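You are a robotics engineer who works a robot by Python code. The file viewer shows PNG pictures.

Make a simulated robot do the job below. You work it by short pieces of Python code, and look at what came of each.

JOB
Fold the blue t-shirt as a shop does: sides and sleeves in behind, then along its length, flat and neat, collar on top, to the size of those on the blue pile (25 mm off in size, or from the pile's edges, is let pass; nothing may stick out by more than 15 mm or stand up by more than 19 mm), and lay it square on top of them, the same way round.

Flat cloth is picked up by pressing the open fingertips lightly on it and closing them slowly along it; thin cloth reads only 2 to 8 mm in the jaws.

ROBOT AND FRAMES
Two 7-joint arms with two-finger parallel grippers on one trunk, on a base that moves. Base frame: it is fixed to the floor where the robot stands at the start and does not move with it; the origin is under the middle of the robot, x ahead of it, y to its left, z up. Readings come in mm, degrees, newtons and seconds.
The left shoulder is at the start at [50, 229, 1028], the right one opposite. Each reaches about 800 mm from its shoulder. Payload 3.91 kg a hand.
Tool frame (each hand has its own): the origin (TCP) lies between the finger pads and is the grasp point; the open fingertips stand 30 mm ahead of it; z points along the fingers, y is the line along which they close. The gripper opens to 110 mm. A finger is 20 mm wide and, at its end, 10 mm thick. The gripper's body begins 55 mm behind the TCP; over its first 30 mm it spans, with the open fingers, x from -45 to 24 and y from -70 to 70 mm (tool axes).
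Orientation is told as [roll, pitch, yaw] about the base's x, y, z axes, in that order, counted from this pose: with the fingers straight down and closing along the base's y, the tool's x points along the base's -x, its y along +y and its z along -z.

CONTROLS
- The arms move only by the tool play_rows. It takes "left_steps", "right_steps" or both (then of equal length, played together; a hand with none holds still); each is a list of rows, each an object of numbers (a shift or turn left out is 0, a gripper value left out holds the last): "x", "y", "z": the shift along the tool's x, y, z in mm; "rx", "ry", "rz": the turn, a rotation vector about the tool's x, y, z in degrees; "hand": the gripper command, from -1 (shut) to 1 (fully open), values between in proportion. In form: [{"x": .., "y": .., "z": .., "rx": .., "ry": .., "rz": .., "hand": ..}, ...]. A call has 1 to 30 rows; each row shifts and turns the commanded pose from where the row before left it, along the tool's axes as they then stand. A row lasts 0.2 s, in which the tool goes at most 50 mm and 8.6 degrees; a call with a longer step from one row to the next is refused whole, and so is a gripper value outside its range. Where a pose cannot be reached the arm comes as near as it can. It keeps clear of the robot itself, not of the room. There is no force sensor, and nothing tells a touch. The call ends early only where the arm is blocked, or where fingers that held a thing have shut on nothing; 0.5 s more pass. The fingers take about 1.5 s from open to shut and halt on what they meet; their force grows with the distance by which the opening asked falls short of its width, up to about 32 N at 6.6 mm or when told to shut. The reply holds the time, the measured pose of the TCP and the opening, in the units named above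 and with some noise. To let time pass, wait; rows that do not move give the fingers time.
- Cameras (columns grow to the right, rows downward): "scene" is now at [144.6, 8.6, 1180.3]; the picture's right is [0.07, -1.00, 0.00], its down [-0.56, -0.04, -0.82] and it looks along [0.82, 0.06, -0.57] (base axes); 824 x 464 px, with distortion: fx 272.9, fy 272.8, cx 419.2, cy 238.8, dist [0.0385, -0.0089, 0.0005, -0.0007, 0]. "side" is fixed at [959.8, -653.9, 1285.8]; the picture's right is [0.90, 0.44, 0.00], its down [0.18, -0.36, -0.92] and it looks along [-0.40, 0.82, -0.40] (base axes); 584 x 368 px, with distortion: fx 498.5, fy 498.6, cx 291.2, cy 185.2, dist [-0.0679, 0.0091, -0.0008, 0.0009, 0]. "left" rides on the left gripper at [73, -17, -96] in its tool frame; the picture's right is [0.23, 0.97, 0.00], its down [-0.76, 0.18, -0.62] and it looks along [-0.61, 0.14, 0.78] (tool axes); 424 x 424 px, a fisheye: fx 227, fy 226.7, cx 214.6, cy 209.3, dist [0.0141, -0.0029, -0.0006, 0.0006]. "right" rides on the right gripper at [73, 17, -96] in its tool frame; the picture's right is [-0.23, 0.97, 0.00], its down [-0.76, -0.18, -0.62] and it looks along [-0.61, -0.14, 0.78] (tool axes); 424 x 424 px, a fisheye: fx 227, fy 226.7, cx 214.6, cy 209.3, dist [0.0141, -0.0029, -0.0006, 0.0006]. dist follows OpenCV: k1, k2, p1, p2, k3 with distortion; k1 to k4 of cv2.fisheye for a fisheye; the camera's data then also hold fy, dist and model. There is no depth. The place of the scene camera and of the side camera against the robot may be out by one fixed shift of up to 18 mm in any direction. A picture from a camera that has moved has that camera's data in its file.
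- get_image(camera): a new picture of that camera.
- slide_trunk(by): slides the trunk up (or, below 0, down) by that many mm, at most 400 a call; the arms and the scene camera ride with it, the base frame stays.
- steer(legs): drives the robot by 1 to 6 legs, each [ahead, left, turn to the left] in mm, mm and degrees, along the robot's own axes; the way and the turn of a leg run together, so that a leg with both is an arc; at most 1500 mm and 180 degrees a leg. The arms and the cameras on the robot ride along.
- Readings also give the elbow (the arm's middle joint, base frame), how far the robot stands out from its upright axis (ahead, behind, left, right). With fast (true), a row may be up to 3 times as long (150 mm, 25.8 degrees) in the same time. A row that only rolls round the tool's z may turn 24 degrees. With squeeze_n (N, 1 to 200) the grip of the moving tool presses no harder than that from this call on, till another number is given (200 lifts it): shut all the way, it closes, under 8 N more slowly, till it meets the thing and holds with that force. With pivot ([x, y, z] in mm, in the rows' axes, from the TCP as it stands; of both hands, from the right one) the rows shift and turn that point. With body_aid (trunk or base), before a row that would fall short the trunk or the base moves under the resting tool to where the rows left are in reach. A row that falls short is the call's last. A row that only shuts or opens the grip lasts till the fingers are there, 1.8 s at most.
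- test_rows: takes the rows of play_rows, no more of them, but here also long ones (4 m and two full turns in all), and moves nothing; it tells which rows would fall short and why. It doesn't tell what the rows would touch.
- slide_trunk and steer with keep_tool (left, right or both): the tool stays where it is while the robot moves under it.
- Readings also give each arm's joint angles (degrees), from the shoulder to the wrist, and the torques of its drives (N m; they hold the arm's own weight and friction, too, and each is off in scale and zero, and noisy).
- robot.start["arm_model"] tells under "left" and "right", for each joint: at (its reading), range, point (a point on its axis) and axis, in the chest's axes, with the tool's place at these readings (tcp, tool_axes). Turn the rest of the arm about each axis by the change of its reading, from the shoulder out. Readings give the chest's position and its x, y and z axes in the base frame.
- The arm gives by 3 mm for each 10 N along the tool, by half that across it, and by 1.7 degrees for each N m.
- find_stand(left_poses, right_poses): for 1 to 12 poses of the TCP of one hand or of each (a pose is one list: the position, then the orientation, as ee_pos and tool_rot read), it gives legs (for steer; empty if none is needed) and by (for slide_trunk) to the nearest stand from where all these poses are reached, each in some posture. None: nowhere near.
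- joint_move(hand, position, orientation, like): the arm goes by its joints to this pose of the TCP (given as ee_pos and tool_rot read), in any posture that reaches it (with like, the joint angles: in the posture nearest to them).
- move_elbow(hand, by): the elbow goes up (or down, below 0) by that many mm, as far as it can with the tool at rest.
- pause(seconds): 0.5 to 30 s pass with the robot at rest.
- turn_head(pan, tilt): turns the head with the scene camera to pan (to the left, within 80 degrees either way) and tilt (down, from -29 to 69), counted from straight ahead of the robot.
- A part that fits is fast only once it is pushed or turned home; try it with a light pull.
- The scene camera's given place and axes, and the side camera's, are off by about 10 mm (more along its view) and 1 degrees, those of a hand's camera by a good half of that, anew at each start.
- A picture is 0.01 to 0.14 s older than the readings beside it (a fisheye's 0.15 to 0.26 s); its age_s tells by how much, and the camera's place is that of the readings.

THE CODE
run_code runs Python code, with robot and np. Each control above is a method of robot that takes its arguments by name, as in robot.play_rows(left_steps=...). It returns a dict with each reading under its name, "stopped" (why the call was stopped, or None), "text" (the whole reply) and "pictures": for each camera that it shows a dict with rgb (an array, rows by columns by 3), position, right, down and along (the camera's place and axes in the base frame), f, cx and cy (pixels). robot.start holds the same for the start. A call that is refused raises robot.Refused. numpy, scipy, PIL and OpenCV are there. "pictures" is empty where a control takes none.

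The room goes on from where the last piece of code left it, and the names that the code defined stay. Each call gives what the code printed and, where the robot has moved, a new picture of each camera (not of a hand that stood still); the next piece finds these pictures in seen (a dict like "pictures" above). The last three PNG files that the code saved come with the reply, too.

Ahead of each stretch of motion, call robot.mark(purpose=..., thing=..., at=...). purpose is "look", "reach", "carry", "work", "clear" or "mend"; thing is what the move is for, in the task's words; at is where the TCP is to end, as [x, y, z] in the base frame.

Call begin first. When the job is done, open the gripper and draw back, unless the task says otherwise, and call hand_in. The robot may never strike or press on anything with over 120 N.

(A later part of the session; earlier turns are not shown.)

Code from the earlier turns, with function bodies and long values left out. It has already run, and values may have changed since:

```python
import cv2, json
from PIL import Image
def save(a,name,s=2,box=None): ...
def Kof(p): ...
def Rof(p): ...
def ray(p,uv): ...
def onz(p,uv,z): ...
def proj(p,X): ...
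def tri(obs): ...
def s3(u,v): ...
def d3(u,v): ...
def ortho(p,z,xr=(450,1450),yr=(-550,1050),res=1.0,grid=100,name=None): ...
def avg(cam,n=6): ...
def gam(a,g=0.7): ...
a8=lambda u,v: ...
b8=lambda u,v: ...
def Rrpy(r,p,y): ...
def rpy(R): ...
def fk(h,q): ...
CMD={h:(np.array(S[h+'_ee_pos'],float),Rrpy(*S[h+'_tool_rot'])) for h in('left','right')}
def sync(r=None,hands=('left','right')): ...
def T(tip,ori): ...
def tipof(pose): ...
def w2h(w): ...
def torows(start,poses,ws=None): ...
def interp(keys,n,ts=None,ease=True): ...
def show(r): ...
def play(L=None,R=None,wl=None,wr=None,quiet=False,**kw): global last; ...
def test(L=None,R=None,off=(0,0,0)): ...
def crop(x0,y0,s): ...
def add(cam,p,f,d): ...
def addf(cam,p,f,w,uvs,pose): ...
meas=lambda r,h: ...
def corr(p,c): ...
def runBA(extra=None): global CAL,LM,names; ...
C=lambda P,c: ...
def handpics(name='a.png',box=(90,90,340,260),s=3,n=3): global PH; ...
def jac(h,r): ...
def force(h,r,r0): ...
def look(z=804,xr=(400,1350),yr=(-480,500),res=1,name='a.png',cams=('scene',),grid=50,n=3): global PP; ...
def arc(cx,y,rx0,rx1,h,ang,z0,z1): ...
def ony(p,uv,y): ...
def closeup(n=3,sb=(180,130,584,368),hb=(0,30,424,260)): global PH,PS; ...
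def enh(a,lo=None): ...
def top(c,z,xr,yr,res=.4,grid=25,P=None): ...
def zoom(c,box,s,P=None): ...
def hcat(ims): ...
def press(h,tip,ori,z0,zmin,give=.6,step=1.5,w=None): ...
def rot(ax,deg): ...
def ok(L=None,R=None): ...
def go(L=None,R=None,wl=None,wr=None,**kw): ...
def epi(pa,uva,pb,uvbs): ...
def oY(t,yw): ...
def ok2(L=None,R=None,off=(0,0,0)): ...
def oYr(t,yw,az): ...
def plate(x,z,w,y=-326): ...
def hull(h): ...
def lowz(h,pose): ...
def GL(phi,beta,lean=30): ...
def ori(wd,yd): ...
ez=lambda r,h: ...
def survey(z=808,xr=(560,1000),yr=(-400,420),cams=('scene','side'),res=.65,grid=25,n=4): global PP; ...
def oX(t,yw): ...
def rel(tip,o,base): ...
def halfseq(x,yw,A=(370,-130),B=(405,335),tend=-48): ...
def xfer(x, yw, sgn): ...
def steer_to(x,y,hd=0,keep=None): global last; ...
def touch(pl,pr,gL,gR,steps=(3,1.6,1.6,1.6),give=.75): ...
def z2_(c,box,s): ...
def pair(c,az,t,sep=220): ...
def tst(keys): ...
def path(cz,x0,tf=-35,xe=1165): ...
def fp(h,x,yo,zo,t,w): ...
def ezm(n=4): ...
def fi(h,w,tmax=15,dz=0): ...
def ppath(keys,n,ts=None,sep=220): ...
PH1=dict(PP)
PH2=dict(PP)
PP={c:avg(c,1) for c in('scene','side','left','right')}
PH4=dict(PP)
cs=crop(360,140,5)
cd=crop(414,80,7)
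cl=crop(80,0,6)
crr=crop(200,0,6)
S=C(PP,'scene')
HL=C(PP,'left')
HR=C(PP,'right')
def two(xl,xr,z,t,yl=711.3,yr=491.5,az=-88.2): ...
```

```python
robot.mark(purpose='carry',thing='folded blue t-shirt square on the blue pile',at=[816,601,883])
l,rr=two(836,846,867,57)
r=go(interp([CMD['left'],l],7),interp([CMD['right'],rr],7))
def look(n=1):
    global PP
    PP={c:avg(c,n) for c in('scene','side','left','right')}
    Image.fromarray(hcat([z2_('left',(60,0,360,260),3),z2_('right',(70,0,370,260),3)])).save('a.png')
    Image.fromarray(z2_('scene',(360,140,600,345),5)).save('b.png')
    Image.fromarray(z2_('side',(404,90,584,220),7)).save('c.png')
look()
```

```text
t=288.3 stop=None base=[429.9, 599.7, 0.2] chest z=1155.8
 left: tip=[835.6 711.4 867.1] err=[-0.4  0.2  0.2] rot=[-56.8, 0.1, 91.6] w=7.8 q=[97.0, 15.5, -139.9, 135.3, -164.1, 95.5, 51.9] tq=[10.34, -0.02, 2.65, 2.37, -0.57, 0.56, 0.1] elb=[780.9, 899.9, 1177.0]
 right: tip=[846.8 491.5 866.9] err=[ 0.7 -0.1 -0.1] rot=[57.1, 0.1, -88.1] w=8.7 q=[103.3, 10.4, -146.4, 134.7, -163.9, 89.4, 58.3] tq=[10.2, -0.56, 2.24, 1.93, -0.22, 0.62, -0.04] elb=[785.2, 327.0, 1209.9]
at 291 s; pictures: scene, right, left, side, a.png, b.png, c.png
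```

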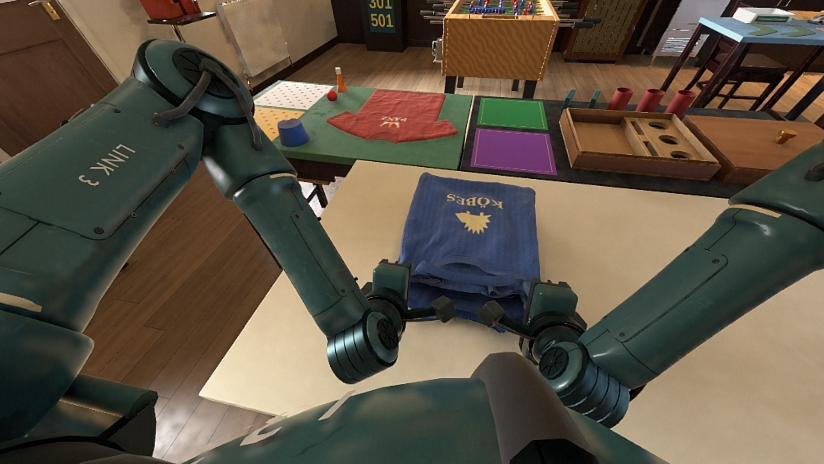

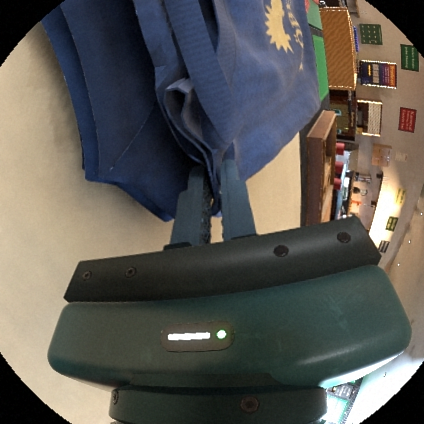

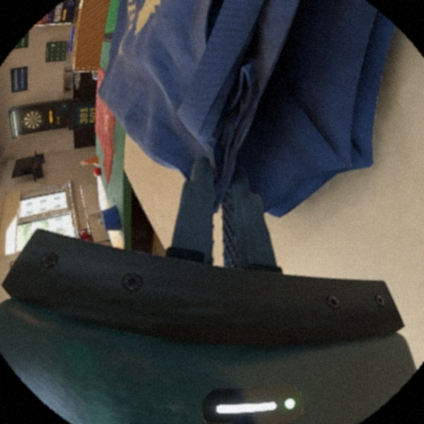

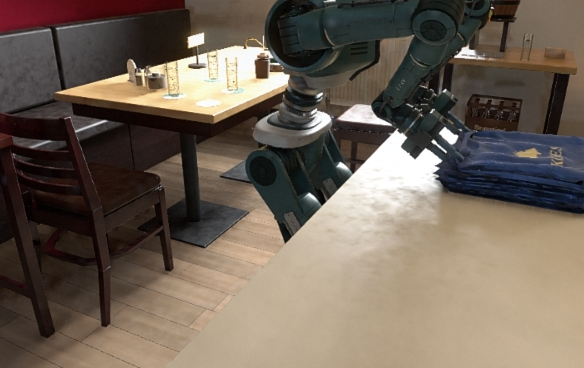

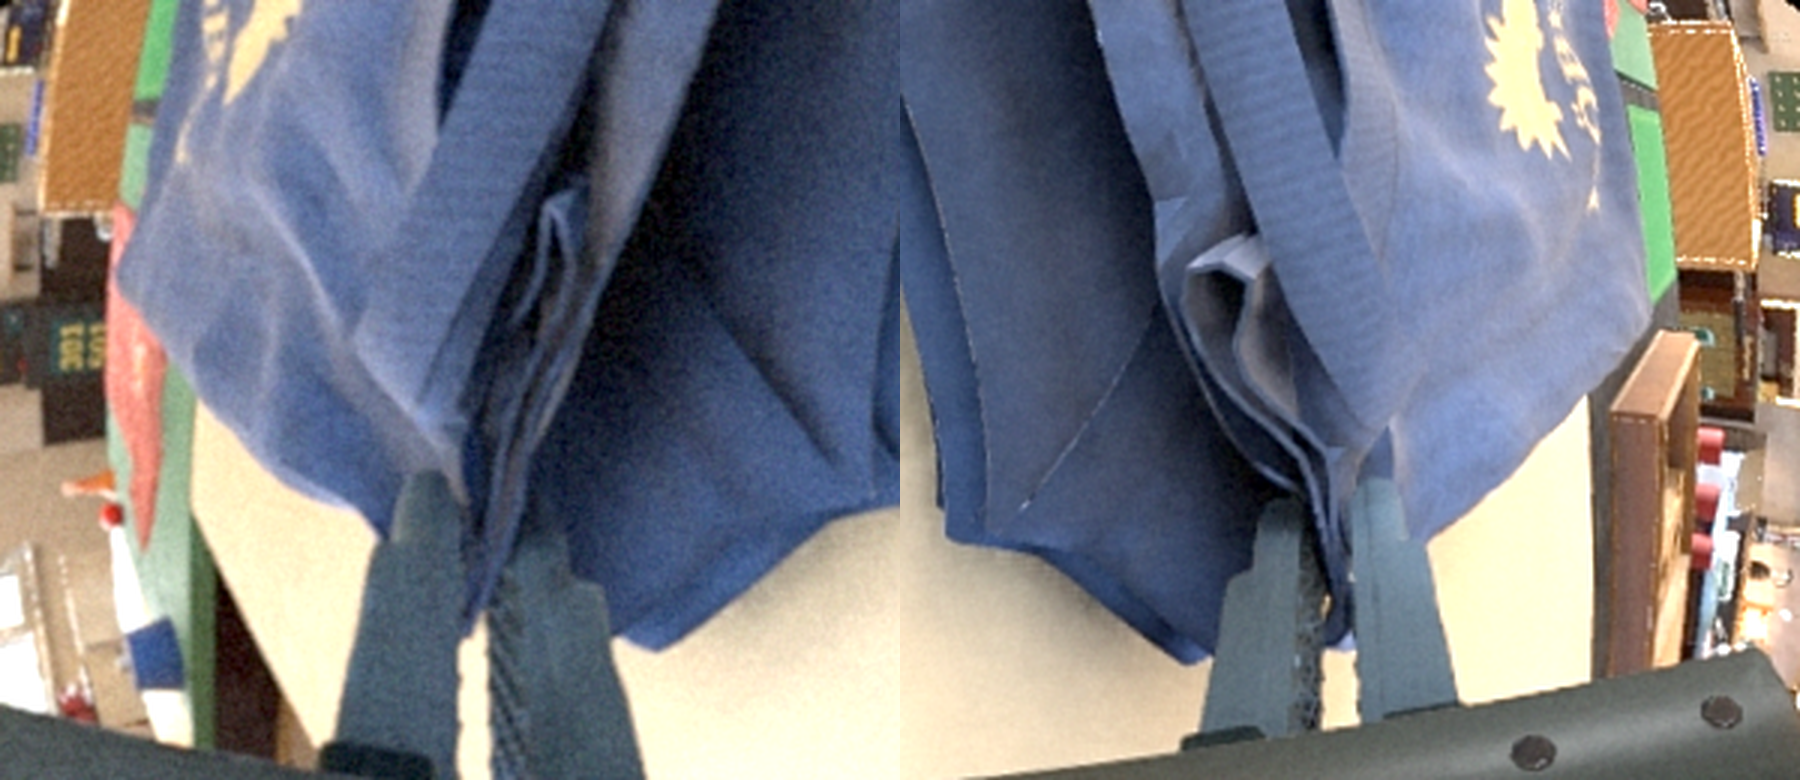

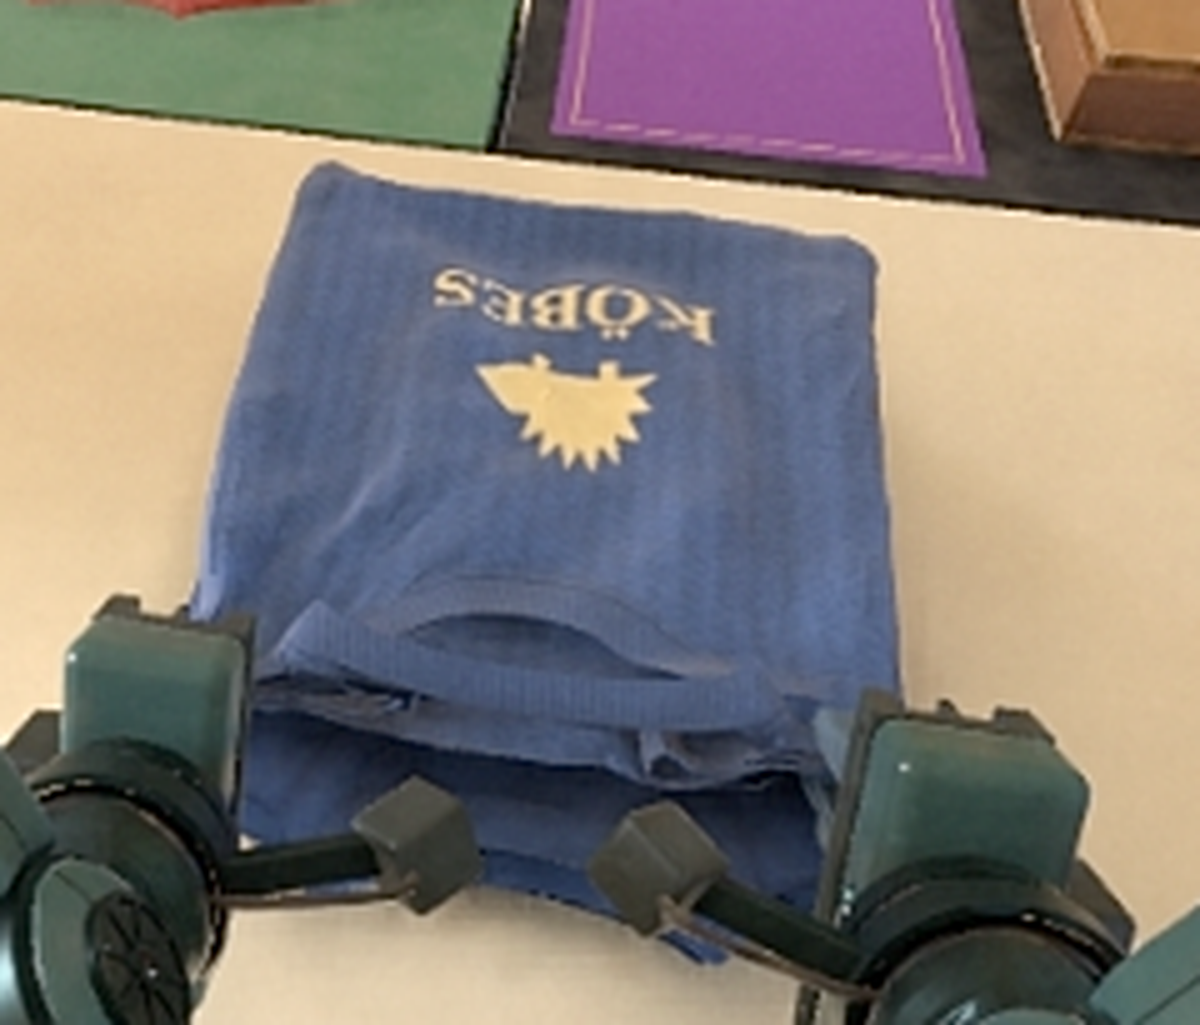

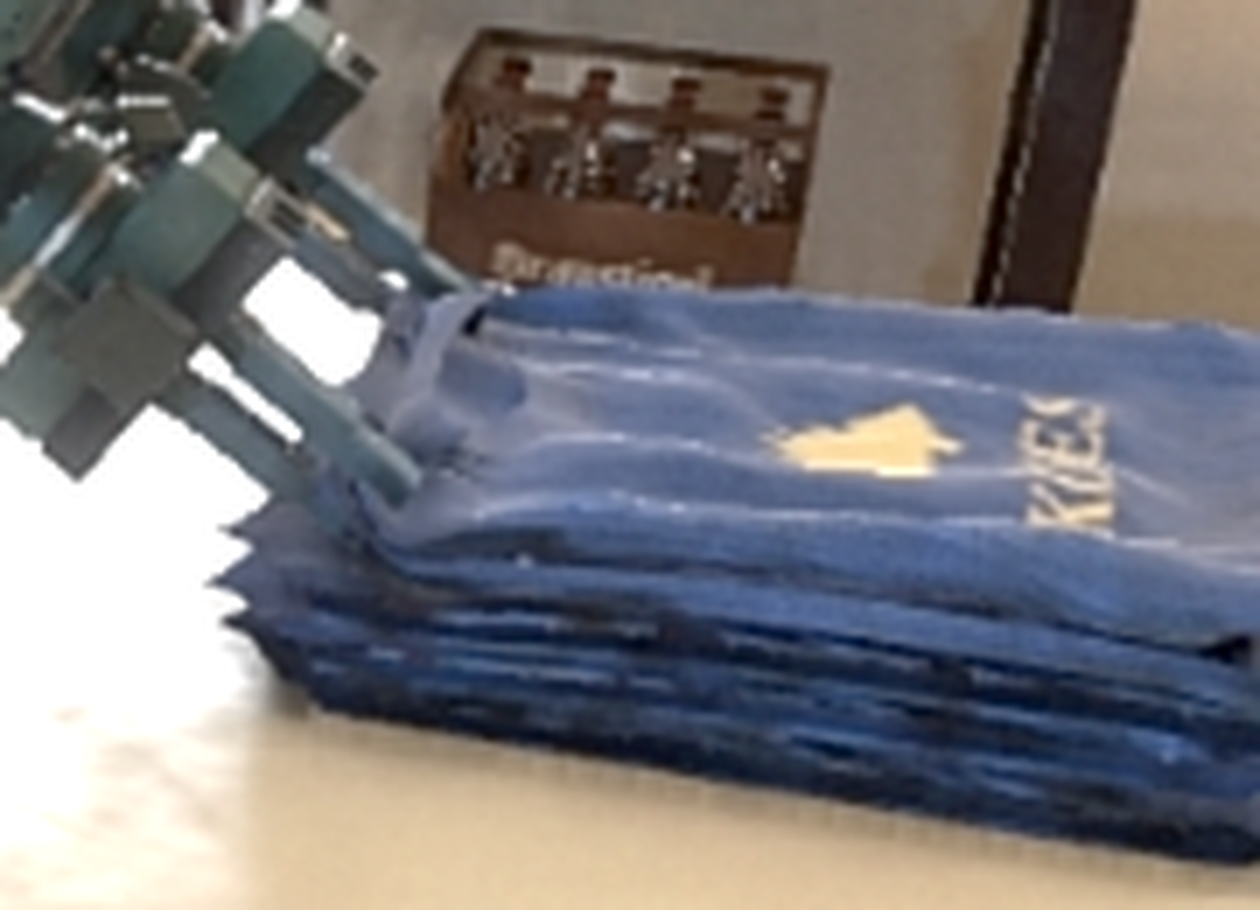

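```python
robot.mark(purpose='clear',thing='folded blue t-shirt',at=[768,601,884])
l1,r1=two(837.5,847.5,869,57)
l2,r2=two(812,822,868,57)
L=[l1,l1,l1]+interp([l1,l2],6); R=[r1,r1,r1]+interp([r1,r2],6)
ws=[17]*9
r=go(L,R,ws,ws)
look()
```

```text
t=295.2 stop=None base=[429.9, 599.7, 0.2] chest z=1156.3
 left: tip=[811.7 711.4 867.8] err=[-0.3  0.2 -0.1] rot=[-56.9, 0.1, 91.7] w=17.1 q=[95.1, 13.5, -140.3, 138.3, -164.2, 100.8, 54.4] tq=[10.83, 0.22, 2.76, 2.69, -0.62, 0.55, 0.06] elb=[783.9, 889.1, 1168.1]
 right: tip=[821.9 491.8 867.7] err=[-0.2  0.2 -0.3] rot=[57.1, 0.1, -88.1] w=16.7 q=[100.9, 9.1, -145.9, 137.9, -164.0, 95.1, 59.7] tq=[10.31, 0.06, 2.49, 2.16, -0.36, 0.65, -0.11] elb=[788.0, 334.0, 1197.7]
at 296 s; pictures: scene, right, left, side, a.png, b.png, c.png
```

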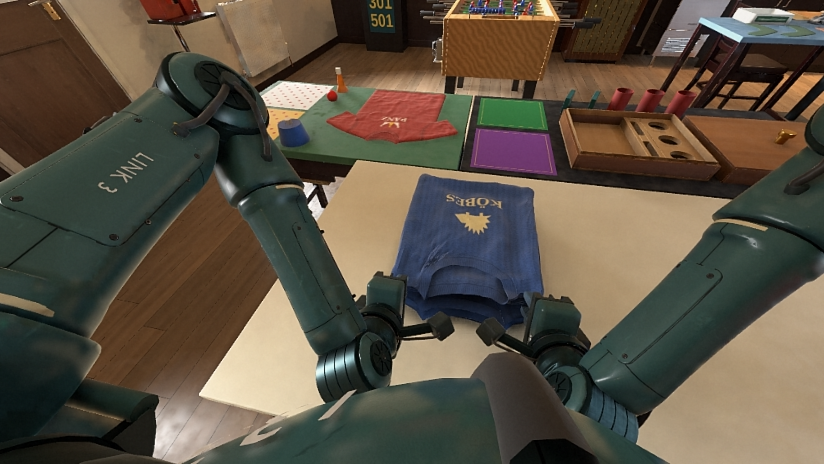

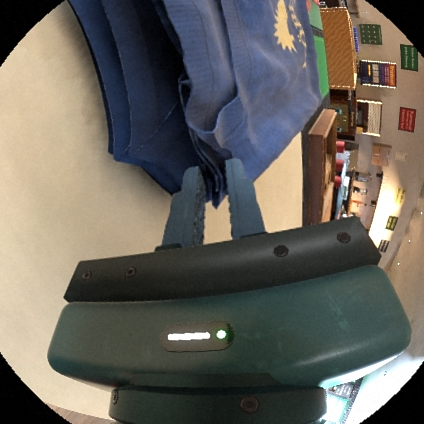

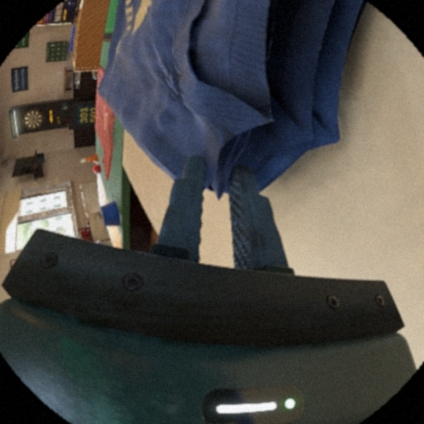

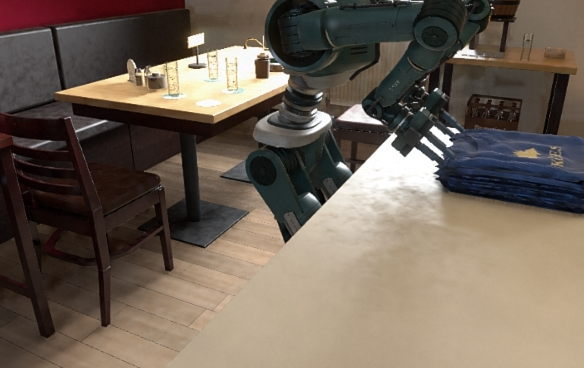

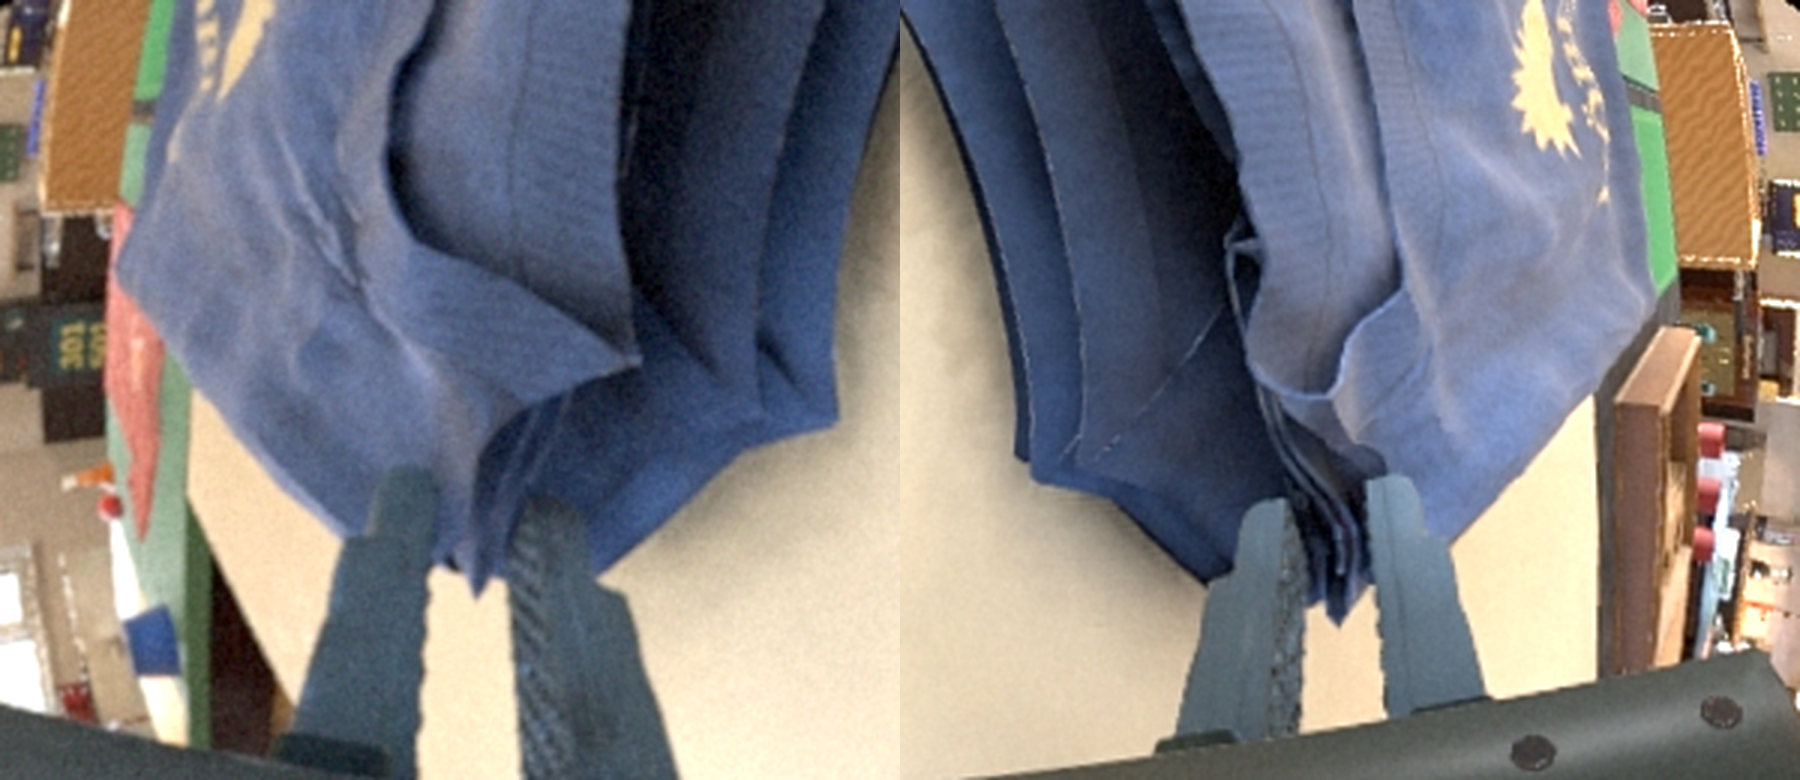

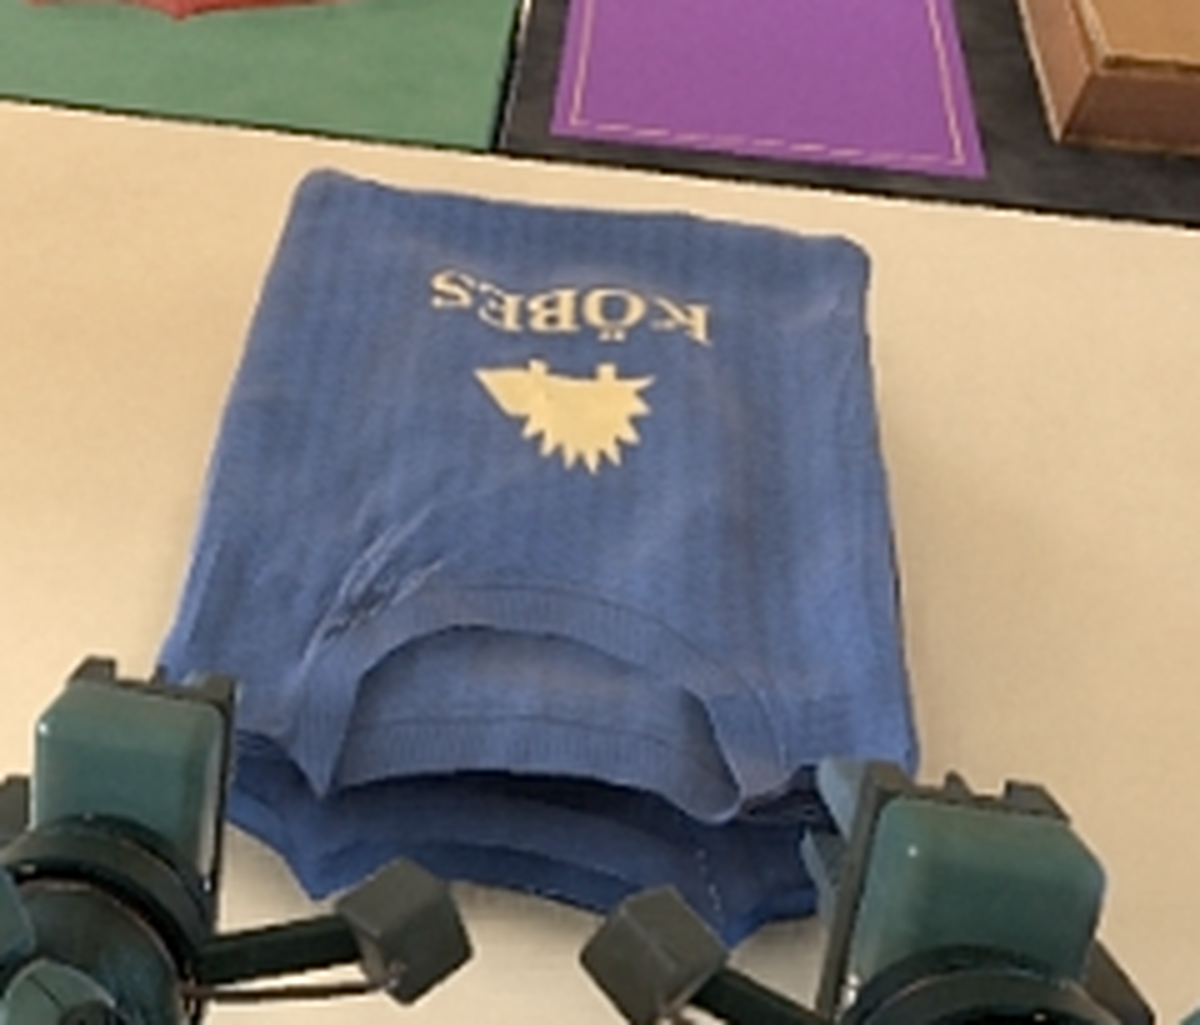

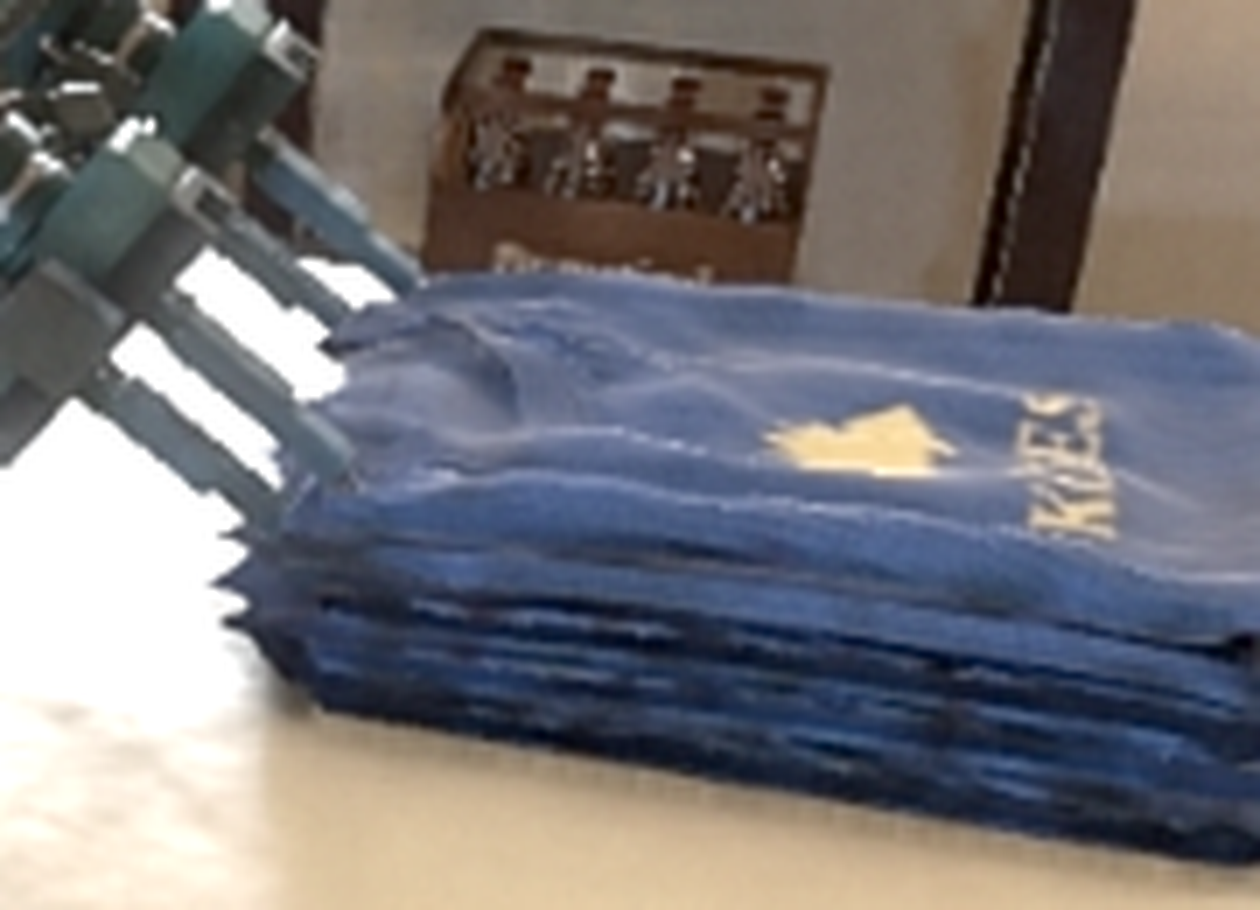

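```python
robot.mark(purpose='clear',thing='folded blue t-shirt',at=[762,601,884])
l2,r2=two(783,791,867,57)
L=interp([CMD['left'],l2],6); R=interp([CMD['right'],r2],6)
if ok(L,R): r=go(L,R)
look(2)
```

```text
t=297.5 stop=None base=[429.9, 599.7, 0.2] chest z=1154.9
 left: tip=[782.4 711.5 867.1] err=[-0.6  0.3  0.2] rot=[-56.9, 0.1, 91.6] w=17.1 q=[92.2, 10.3, -140.8, 141.6, -163.9, 107.6, 57.6] tq=[9.85, 0.05, 2.42, 3.06, -0.63, 0.64, 0.1] elb=[787.1, 872.9, 1151.1]
 right: tip=[791.9 491.4 866.8] err=[ 0.8 -0.2 -0.2] rot=[57.1, 0.1, -88.1] w=16.7 q=[97.4, 7.0, -145.5, 141.5, -163.9, 102.5, 61.7] tq=[9.48, -0.62, 2.45, 2.56, -0.28, 0.75, -0.06] elb=[791.2, 345.1, 1178.2]
at 298 s; pictures: scene, right, left, side, a.png, b.png, c.png
```

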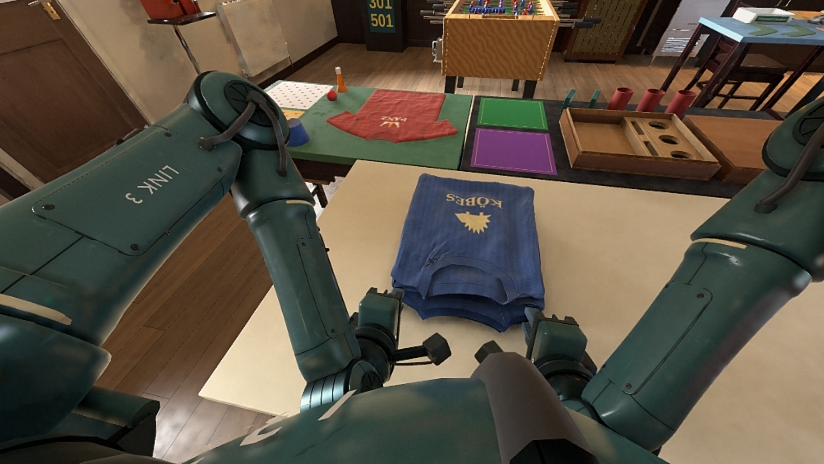

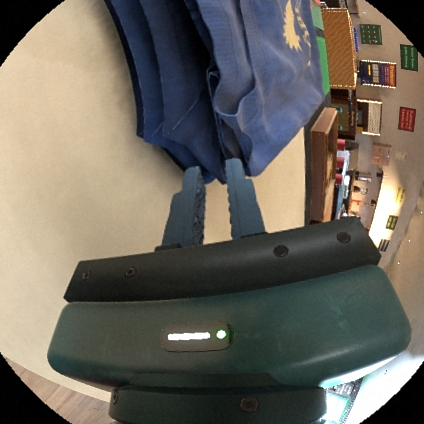

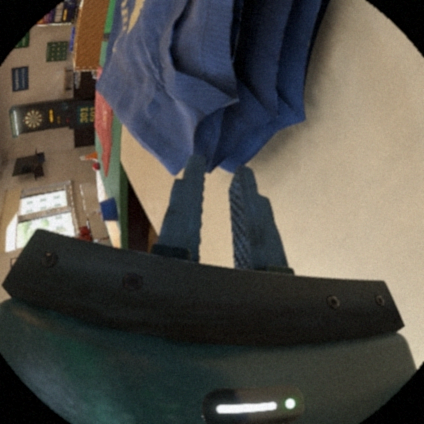

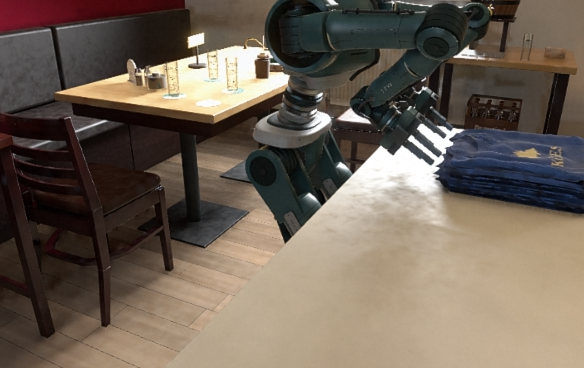

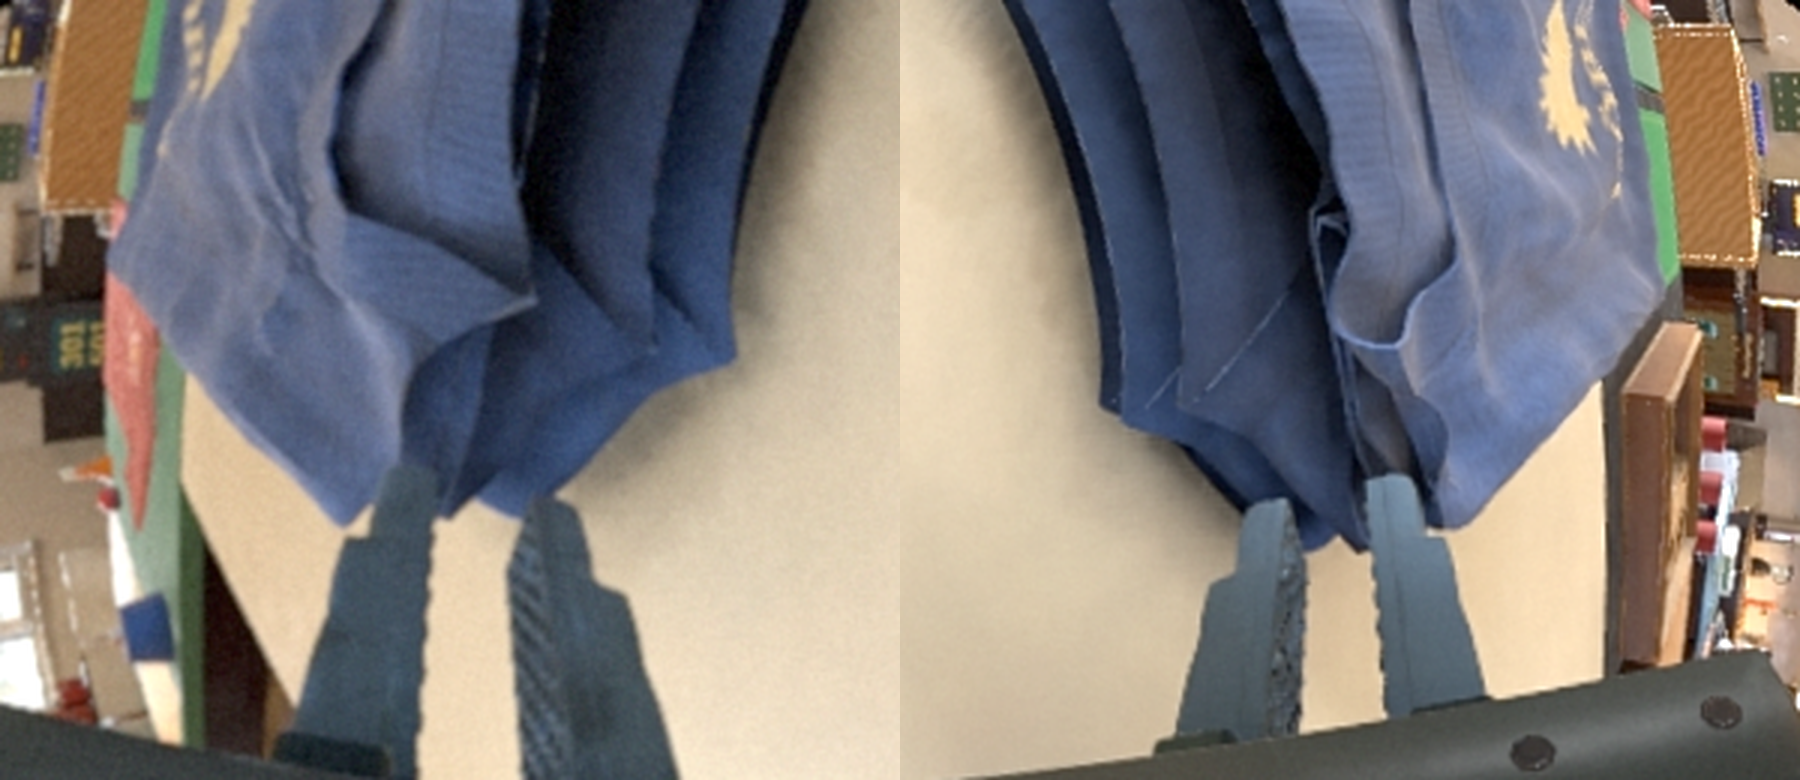

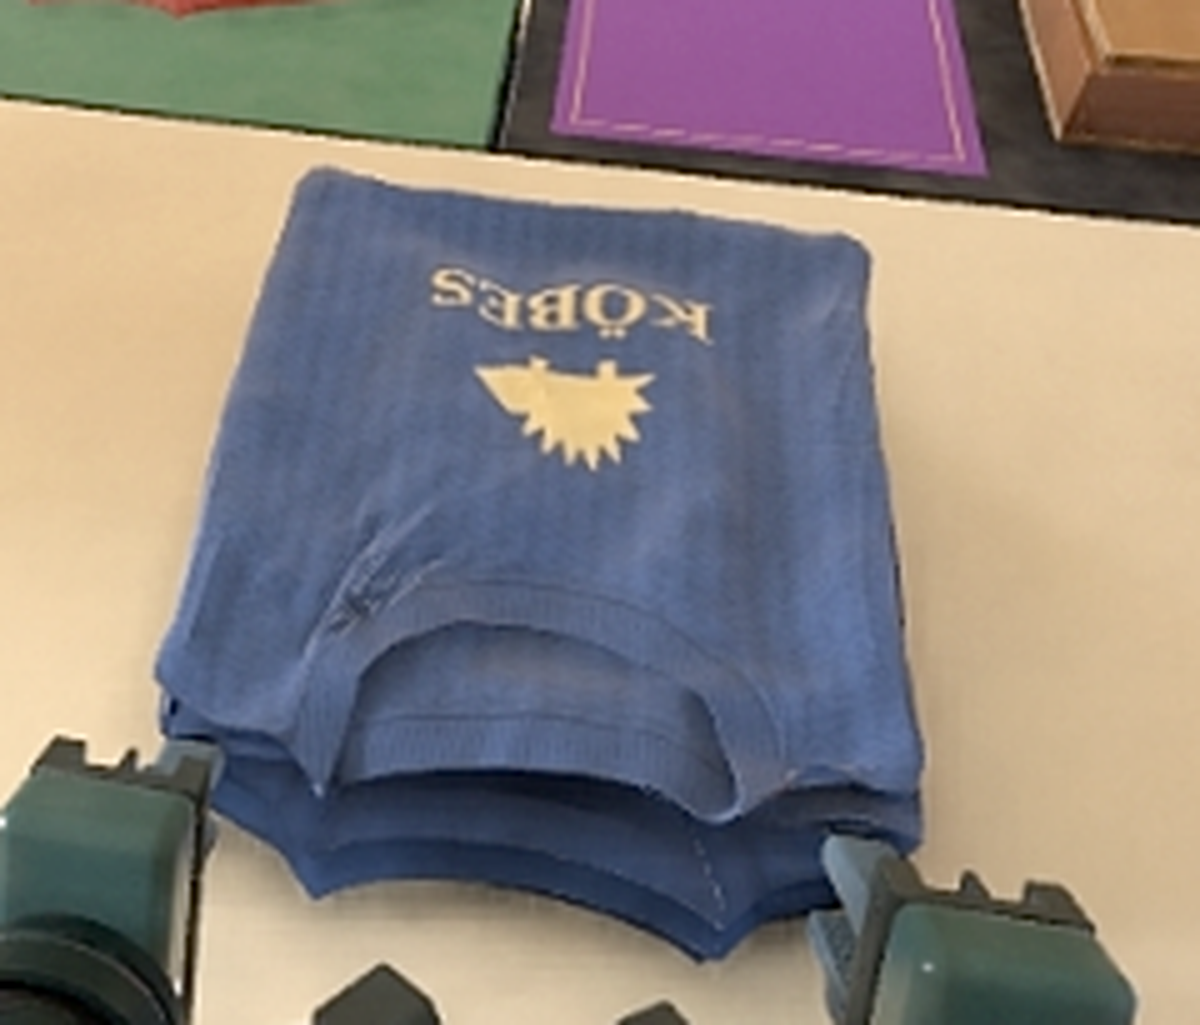

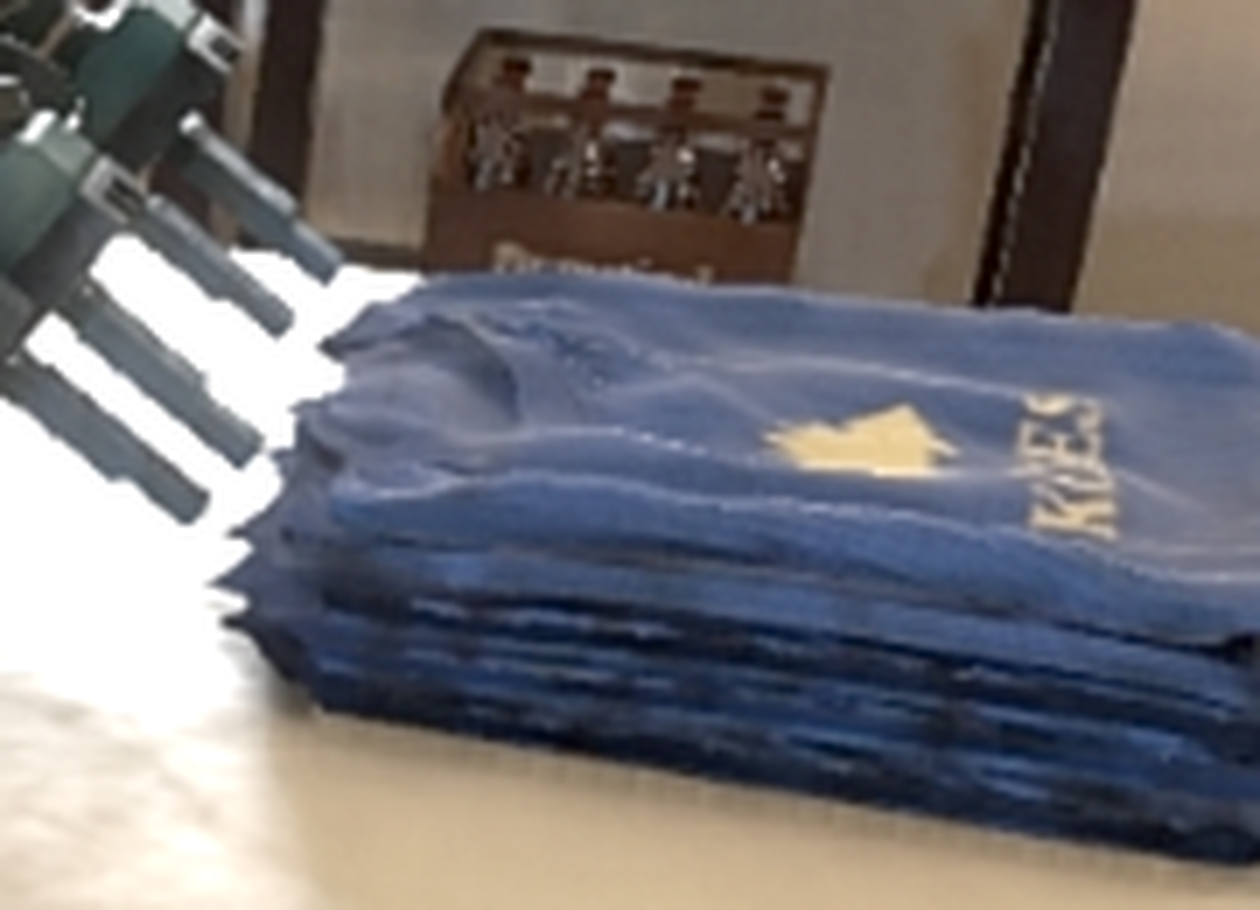

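```python
PH5=dict(PP)
S=C(PP,'scene'); HL=C(PP,'left'); HR=C(PP,'right'); SD=C(PP,'side')
cs=crop(360,140,5); cd=crop(404,90,7); cl=crop(60,0,3); cq=lambda u,v:crop(70,0,3)(u-900,v)
print('neck L',tri([(S,cs(320,797)),(HL,cl(535,303)),(SD,cd(322,347))]))
print('neck R',tri([(S,cs(740,810)),(HR,cq(1400,347))]),tri([(S,cs(740,810)),(SD,cd(293,409))]))
print('sh L',tri([(S,cs(157,674)),(HL,cl(343,525))]))
print('sh R',tri([(S,cs(918,785)),(HR,cq(1460,528))]))
print('hem R',tri([(S,cs(918,845)),(HR,cq(1365,550))]))
print('hem L',tri([(S,cs(163,732)),(HL,cl(445,518))]))
print('far L',tri([(S,cs(315,170)),(HL,cl(110,255))]))
print('far R',tri([(S,cs(860,240)),(HR,cq(1662,292))]))
print('nose',tri([(S,cs(474,368)),(SD,cd(908,403)),(HL,cl(204,100))]))
print('spike',tri([(S,cs(593,470)),(SD,cd(762,437))]))
print('K',tri([(S,cs(712,340)),(SD,cd(1033,530))]))
print('front neck',tri([(S,cs(480,622)),(SD,cd(515,390))]))
print('pile neck',tri([(S,cs(722,925)),(HR,cq(1195,410)),(SD,cd(222,533))]),tri([(S,cs(328,850)),(HL,cl(655,352))]))
Image.fromarray(top('scene',882,(750,1200),(430,790),.4,25)).save('a.png')
p=dict(SD); p['rgb']=z2_('side',(0,0,584,368),1)
# side view put on the plane y=468 (the near side of the pile)
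xs=np.arange(760,1080,.25); zs=np.arange(930,790,-.25)
def wall(p,y):
    X,Z=np.meshgrid(xs,zs); uv=proj(p,np.c_[X.ravel(),np.full(X.size,y),Z.ravel()]).astype(np.float32)
    im=cv2.remap(PP['side']['rgb'],uv[:,0].reshape(X.shape),uv[:,1].reshape(X.shape),cv2.INTER_CUBIC)
    im=np.clip((im/140.)**.8*200,0,255).astype(np.uint8).copy()
    for z in range(800,930,10):
        v=int((930-z)*4); cv2.line(im,(0,v),(im.shape[1],v),(0,255,0),1) if z%20==0 else None; cv2.putText(im,str(z),(2,v),0,.45,(255,0,0),1)
    for x in range(775,1080,25):
        u=int((x-760)*4); cv2.putText(im,str(x),(u,14),0,.45,(255,0,0),1); cv2.line(im,(u,0),(u,25),(255,0,0),1)
    return im
import cv2
Image.fromarray(np.vstack([wall(SD,468),wall(SD,725)])).save('b.png')
```

```text
neck L (array([792.3, 668.8, 863.5]), [1.3, 2.1, 1.2])
neck R (array([802.2, 530.8, 888.4]), [0.3, 0.3]) (array([804.3, 530.4, 885.1]), [0.0, 0.0])
sh L (array([825.3, 738.6, 872.9]), [0.2, 0.2])
sh R (array([828.7, 471.5, 881.6]), [0.3, 0.3])
hem R (array([823.9, 462.8, 851.9]), [0.2, 0.2])
hem L (array([818.3, 736.1, 845.5]), [0.5, 0.5])
far L (array([1118.2,  735.3,  897. ]), [2.8, 2.8])
far R (array([1115.8,  477.3,  893.2]), [0.7, 0.7])
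nose (array([1001.8,  641.3,  882.8]), [2.5, 1.6, 3.7])
spike (array([955.5, 587.7, 880.8]), [0.8, 0.8])
K (array([1044.9,  540.5,  880.1]), [1.2, 1.2])
front neck (array([870.4, 623.5, 874.5]), [1.4, 1.4])
pile neck (array([787.2, 524.1, 838.7]), [2.3, 2.6, 1.2]) (array([788.4, 669.3, 830. ]), [3.3, 3.3])
at 298 s; pictures: a.png, b.png
```

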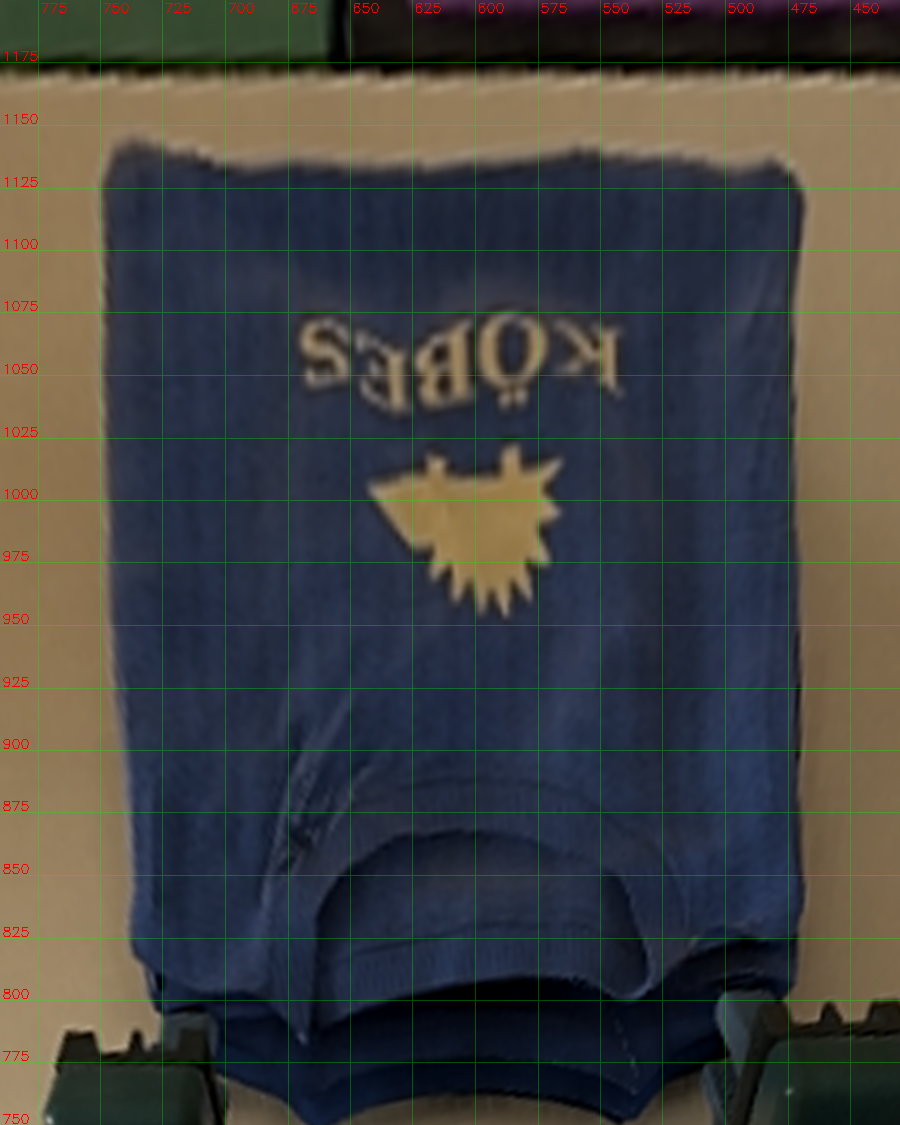

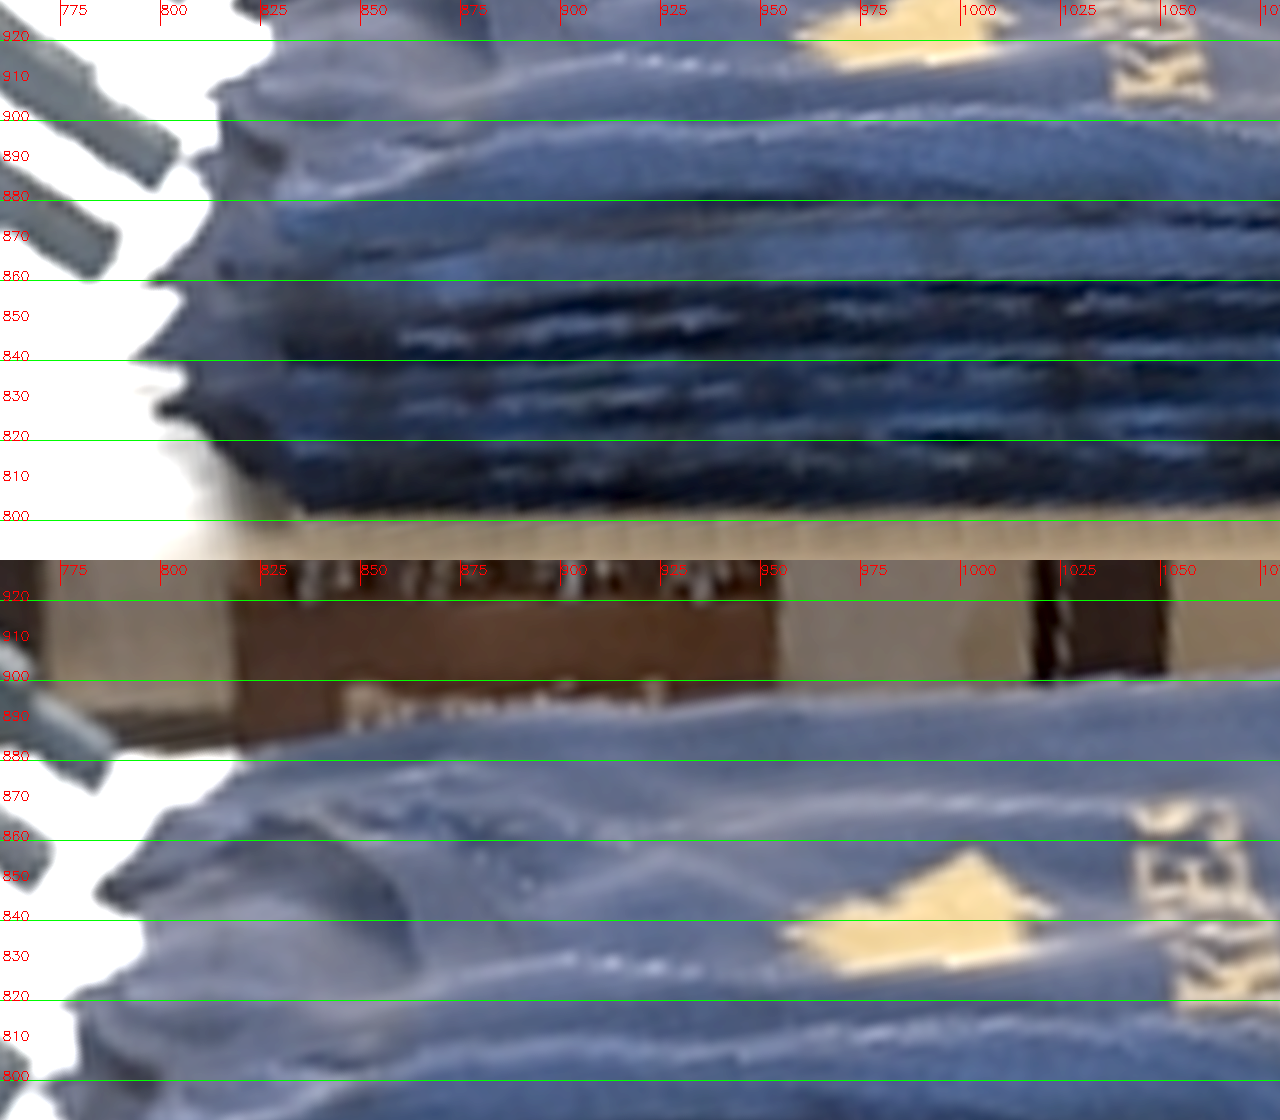

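```python
PP={c:avg(c,8) for c in('scene','left','right')}
Image.fromarray(hcat([z2_('right',(180,50,290,190),8),z2_('left',(140,50,260,190),8)])).save('a.png')
Image.fromarray(z2_('scene',(385,235,555,340),10)).save('b.png')
```

```text
at 298 s; pictures: a.png, b.png
```

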